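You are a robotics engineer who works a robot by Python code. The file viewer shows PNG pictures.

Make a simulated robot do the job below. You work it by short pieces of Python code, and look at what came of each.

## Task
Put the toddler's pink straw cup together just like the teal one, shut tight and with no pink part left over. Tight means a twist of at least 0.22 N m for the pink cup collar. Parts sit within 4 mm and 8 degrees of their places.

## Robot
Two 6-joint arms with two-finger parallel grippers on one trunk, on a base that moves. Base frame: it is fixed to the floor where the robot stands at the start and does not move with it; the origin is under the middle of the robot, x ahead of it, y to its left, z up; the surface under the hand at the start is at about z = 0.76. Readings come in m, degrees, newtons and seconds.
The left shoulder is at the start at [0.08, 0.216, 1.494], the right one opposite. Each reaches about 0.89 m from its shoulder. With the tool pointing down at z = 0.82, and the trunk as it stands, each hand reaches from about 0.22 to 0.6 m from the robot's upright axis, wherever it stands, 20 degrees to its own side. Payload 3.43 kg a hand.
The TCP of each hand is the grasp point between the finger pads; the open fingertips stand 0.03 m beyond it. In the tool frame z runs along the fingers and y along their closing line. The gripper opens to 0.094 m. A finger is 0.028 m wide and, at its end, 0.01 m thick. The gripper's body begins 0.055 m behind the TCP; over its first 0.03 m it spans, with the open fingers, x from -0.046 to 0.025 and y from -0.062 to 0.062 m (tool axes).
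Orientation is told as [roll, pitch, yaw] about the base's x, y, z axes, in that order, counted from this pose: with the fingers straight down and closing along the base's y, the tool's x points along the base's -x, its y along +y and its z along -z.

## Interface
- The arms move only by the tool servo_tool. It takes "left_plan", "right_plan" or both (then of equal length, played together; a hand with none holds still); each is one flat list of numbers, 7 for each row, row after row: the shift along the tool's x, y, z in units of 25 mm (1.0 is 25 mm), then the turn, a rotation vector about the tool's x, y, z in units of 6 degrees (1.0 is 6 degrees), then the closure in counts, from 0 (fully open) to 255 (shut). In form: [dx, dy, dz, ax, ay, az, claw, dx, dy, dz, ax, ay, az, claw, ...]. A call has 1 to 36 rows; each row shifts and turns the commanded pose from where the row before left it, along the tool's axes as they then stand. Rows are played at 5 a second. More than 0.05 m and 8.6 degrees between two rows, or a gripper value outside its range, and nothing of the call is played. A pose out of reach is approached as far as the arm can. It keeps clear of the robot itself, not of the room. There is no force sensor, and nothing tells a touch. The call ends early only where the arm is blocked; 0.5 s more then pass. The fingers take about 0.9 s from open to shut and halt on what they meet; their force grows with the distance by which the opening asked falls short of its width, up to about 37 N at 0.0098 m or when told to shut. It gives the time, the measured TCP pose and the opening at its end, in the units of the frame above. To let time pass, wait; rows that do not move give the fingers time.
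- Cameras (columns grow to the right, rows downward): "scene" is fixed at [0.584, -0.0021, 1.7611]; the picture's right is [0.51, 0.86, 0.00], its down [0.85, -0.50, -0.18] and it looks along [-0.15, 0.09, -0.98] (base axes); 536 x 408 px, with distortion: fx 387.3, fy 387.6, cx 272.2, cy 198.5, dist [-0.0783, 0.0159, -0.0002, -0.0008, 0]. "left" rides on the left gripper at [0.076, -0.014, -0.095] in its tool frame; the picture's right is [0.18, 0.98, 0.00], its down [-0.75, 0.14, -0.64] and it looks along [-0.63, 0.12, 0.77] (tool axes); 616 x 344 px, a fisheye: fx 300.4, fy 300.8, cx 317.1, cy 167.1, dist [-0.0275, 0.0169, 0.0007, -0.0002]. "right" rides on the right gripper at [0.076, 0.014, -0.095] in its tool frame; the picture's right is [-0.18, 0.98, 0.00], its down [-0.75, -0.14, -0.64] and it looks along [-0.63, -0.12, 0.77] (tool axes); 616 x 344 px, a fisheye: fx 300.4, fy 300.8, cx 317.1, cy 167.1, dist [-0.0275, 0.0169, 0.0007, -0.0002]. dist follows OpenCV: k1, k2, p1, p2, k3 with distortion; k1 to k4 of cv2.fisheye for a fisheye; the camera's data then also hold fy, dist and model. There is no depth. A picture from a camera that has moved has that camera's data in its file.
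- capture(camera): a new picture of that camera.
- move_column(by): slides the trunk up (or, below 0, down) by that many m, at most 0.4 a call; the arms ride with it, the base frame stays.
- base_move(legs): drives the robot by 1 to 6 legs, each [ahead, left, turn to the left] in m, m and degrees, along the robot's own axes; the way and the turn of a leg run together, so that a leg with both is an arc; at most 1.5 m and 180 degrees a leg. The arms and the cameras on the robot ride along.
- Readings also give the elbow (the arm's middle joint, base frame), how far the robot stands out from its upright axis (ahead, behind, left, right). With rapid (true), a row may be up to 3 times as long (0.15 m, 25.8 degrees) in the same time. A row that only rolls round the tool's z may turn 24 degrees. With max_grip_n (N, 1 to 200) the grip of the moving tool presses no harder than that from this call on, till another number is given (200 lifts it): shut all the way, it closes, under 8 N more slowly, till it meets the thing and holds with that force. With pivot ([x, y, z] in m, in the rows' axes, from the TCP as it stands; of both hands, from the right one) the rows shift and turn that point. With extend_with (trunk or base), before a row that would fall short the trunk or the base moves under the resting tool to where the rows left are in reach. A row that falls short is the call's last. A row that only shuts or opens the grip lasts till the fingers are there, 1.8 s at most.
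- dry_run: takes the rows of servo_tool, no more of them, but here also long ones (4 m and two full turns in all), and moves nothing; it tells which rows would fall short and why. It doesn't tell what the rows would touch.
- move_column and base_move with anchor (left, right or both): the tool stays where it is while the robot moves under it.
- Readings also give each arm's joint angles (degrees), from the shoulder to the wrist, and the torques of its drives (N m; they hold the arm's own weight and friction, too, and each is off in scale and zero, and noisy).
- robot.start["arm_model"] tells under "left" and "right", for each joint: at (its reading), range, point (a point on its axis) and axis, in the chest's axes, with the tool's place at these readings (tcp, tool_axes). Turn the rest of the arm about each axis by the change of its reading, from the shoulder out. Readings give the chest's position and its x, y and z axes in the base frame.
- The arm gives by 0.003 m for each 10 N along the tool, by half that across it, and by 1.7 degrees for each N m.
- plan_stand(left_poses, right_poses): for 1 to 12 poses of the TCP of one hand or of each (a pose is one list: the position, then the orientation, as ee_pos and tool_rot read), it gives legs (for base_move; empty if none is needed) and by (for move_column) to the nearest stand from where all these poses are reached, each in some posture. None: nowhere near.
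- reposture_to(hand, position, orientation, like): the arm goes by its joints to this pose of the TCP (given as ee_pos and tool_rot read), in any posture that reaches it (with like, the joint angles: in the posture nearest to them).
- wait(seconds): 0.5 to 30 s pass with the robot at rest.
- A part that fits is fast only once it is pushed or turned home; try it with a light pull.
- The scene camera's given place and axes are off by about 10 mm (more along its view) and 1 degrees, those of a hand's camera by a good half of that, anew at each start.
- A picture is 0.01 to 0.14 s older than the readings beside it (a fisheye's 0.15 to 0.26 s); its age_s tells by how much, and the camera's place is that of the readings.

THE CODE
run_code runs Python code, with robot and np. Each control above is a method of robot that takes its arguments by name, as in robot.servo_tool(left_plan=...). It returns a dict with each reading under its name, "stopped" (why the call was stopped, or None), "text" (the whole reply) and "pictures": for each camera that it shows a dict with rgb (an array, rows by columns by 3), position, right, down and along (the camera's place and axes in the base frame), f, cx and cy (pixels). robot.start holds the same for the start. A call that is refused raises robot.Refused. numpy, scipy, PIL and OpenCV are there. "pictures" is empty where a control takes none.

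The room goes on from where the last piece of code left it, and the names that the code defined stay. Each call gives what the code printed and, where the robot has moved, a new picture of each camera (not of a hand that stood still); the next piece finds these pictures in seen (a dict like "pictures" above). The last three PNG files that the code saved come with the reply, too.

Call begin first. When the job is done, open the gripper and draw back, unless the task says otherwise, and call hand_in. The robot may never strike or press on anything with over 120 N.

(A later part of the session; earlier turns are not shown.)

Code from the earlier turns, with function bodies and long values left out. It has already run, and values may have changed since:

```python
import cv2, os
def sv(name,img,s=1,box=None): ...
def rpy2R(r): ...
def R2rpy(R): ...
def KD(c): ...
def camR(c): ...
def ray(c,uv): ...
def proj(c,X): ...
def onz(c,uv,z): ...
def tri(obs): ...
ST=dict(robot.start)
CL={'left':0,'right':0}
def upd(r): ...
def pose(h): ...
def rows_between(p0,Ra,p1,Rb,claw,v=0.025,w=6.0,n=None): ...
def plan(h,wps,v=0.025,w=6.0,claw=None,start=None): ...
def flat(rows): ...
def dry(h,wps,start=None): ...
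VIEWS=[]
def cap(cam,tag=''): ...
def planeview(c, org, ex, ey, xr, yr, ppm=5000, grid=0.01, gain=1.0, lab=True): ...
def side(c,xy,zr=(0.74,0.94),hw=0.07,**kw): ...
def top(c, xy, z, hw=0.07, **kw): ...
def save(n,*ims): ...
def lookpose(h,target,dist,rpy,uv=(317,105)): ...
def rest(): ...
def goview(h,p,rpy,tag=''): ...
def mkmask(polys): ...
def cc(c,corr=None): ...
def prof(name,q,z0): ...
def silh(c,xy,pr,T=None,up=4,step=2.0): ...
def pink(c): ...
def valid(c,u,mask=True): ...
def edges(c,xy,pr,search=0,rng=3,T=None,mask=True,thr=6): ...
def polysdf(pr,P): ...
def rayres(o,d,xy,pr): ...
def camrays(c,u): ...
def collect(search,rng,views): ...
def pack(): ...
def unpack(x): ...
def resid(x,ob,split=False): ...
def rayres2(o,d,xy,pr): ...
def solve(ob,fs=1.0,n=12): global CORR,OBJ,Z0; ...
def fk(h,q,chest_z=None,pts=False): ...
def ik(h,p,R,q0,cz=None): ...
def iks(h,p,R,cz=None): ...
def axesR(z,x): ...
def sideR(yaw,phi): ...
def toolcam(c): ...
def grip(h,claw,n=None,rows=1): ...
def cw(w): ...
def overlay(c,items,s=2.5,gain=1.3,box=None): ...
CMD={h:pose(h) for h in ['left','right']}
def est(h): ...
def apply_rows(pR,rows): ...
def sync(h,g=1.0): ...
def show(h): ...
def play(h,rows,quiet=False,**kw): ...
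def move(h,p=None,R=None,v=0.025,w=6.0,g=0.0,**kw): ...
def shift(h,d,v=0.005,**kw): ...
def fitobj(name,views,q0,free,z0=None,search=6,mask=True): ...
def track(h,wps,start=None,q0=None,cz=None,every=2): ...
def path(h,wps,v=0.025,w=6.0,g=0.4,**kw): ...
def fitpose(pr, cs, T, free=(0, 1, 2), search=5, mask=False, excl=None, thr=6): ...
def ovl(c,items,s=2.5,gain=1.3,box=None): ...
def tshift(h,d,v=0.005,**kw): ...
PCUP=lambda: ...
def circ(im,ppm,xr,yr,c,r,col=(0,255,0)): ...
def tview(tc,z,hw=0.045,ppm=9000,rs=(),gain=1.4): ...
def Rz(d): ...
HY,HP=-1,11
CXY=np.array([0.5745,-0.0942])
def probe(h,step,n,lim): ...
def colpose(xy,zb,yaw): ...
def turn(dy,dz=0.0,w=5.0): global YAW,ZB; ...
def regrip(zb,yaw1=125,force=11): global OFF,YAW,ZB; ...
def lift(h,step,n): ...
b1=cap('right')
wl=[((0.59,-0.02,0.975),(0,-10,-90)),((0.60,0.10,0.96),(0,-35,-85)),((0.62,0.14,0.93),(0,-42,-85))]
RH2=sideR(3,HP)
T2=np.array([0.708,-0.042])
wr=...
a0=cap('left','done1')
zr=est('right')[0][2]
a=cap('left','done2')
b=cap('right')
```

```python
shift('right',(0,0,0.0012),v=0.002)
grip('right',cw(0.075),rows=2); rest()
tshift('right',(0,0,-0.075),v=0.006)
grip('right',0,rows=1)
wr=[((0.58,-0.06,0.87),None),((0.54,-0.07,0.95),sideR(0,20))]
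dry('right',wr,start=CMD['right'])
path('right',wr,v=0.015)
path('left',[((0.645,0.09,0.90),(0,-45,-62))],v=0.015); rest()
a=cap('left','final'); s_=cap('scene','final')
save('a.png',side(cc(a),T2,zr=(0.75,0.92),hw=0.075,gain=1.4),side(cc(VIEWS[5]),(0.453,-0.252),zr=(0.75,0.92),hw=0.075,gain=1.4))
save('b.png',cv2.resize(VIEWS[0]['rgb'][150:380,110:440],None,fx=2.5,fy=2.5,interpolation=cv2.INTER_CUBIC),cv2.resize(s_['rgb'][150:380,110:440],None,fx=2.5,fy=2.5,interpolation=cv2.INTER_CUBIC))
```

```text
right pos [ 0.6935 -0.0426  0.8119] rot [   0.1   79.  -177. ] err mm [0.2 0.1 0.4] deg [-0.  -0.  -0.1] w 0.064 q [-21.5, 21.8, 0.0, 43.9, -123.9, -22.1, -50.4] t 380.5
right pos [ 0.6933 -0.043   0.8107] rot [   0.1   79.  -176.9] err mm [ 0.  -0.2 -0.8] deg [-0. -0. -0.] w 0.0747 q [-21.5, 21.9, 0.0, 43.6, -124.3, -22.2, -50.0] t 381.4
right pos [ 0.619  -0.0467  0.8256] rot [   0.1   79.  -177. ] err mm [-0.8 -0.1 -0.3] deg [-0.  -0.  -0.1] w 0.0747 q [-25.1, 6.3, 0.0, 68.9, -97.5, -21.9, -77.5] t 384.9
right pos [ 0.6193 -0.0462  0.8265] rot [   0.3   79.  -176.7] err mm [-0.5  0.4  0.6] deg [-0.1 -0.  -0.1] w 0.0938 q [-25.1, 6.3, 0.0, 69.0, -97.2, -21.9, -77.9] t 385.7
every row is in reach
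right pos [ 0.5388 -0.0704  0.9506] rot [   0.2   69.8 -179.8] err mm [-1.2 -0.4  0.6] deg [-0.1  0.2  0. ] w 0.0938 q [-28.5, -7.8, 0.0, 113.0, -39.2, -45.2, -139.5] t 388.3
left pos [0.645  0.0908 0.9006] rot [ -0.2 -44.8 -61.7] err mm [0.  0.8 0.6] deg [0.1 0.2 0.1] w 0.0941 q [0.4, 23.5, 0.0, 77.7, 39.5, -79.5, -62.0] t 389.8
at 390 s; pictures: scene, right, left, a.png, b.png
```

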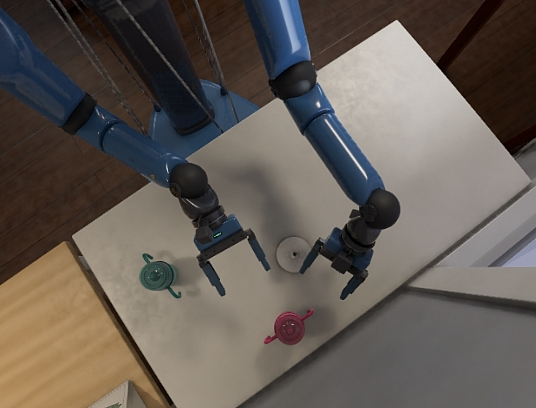

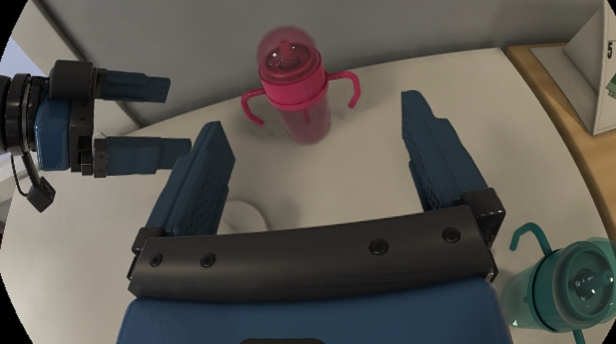

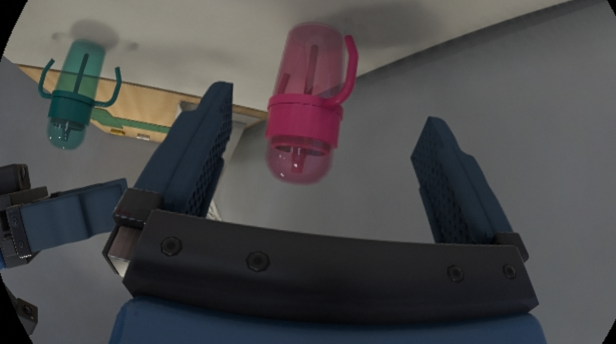

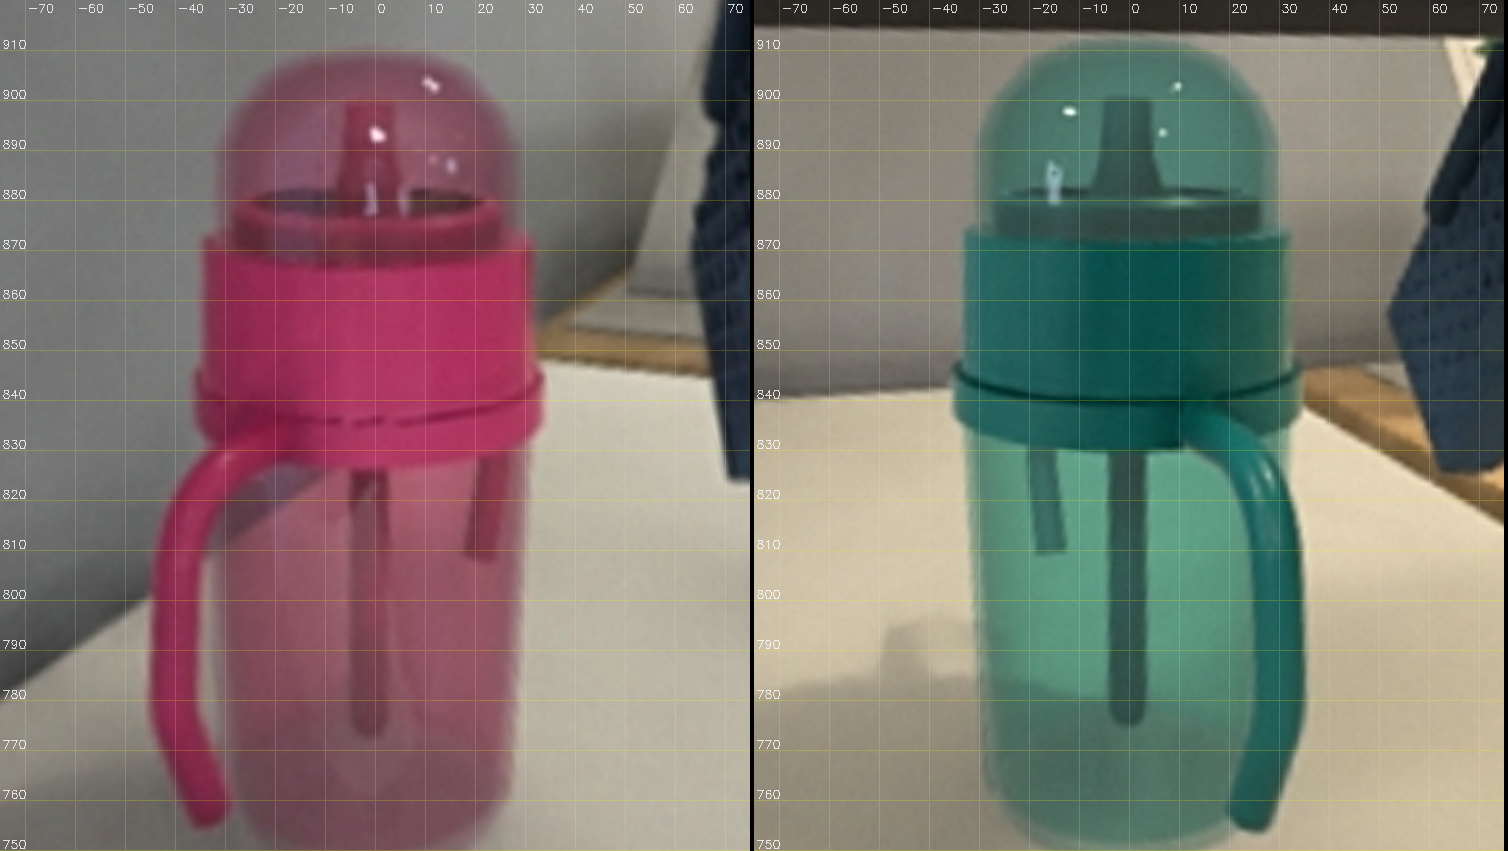

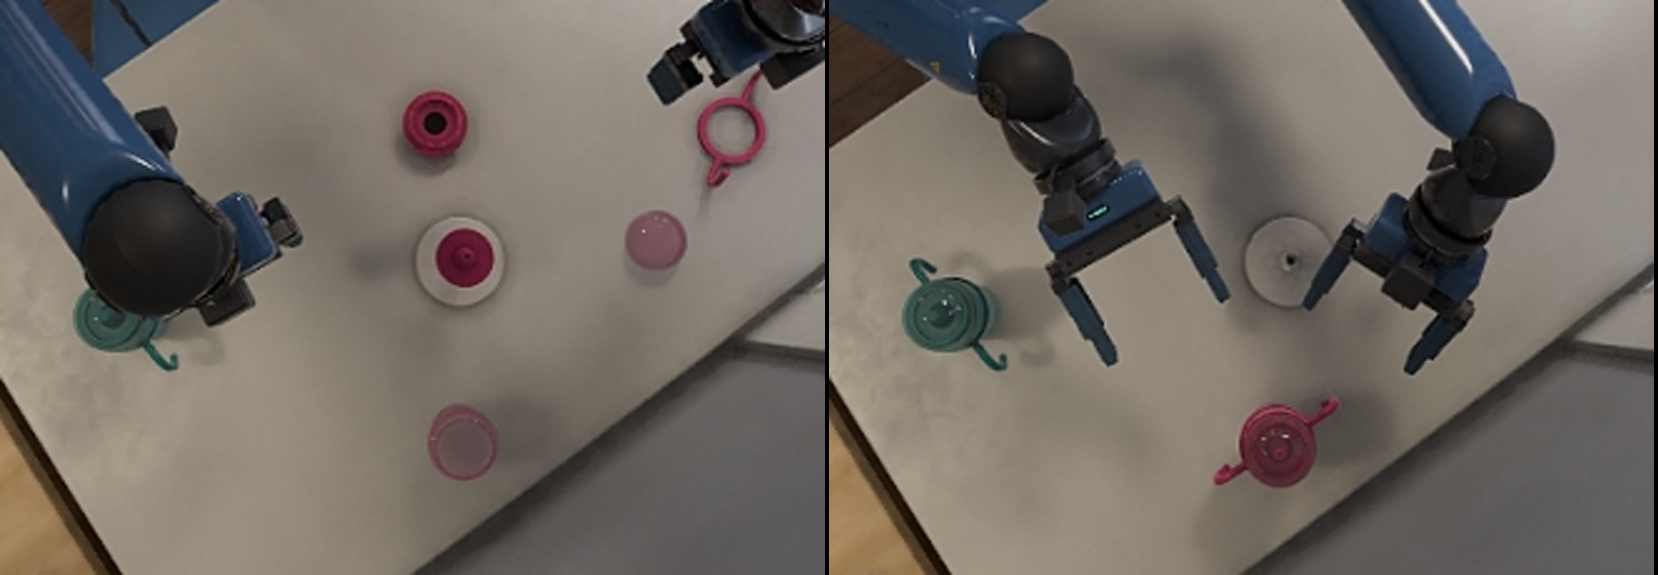

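```python
wl=[((0.58,0.20,0.97),(0,-45,-35)),((0.50,0.28,1.0),(0,-45,-10))]
wr=[((0.48,-0.08,1.02),sideR(0,15))]
r1=dry('left',wl,start=CMD['left']); r2=dry('right',wr,start=CMD['right'])
if 'every row is in reach' in r1['text']: path('left',wl)
if 'every row is in reach' in r2['text']: path('right',wr)
upd(robot.wait(seconds=2)); s_=cap('scene','end'); sv('a.png',s_['rgb'],2)
```

```text
every row is in reach
every row is in reach
left pos [0.5002 0.2788 0.9978] rot [ -0.1 -45.1  -9.7] err mm [ 0.2 -1.2 -2.2] deg [-0.1 -0.1  0.2] w 0.0941 q [17.6, -2.8, 0.0, 131.3, 19.1, -86.9, -21.1] t 393.0
right pos [ 0.4803 -0.08    1.0196] rot [  -0.    75.1 -179.9] err mm [ 0.3 -0.  -0.4] deg [ 0.  -0.1  0.1] w 0.0938 q [-33.7, -15.7, 0.0, 129.3, -43.9, -50.6, -138.9] t 394.3
at 396 s; pictures: scene, right, left, a.png
```

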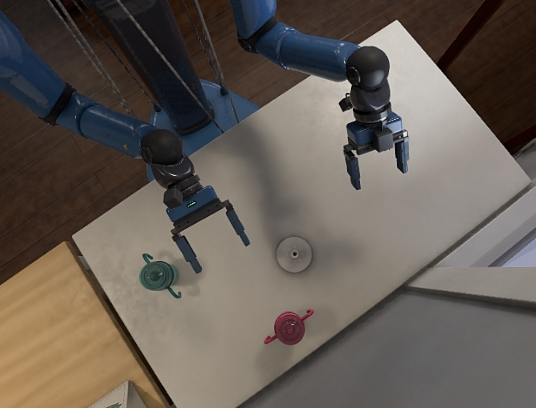

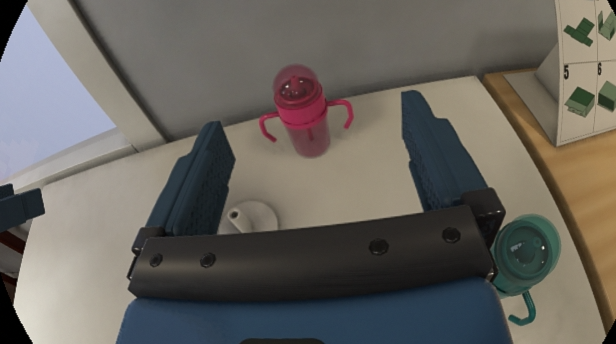

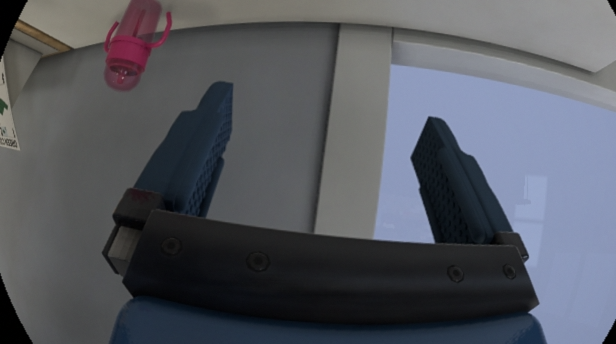

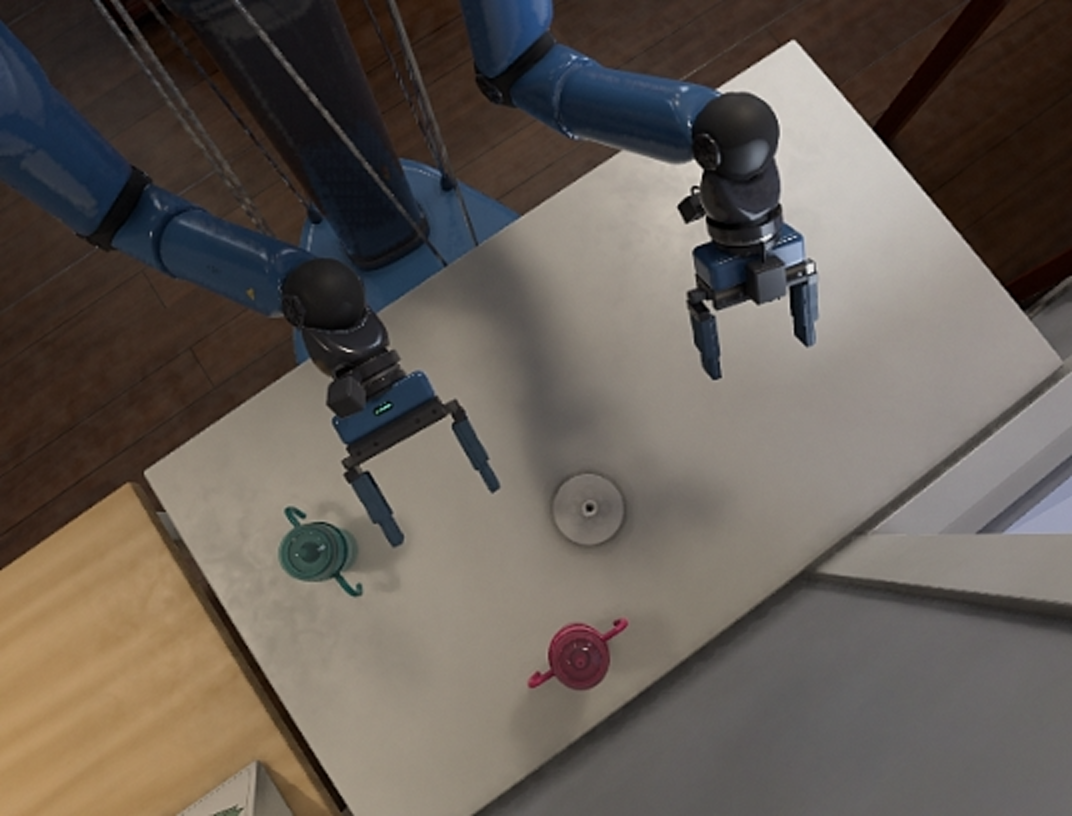

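Request:
hand_in()

```text
Handed in.
```

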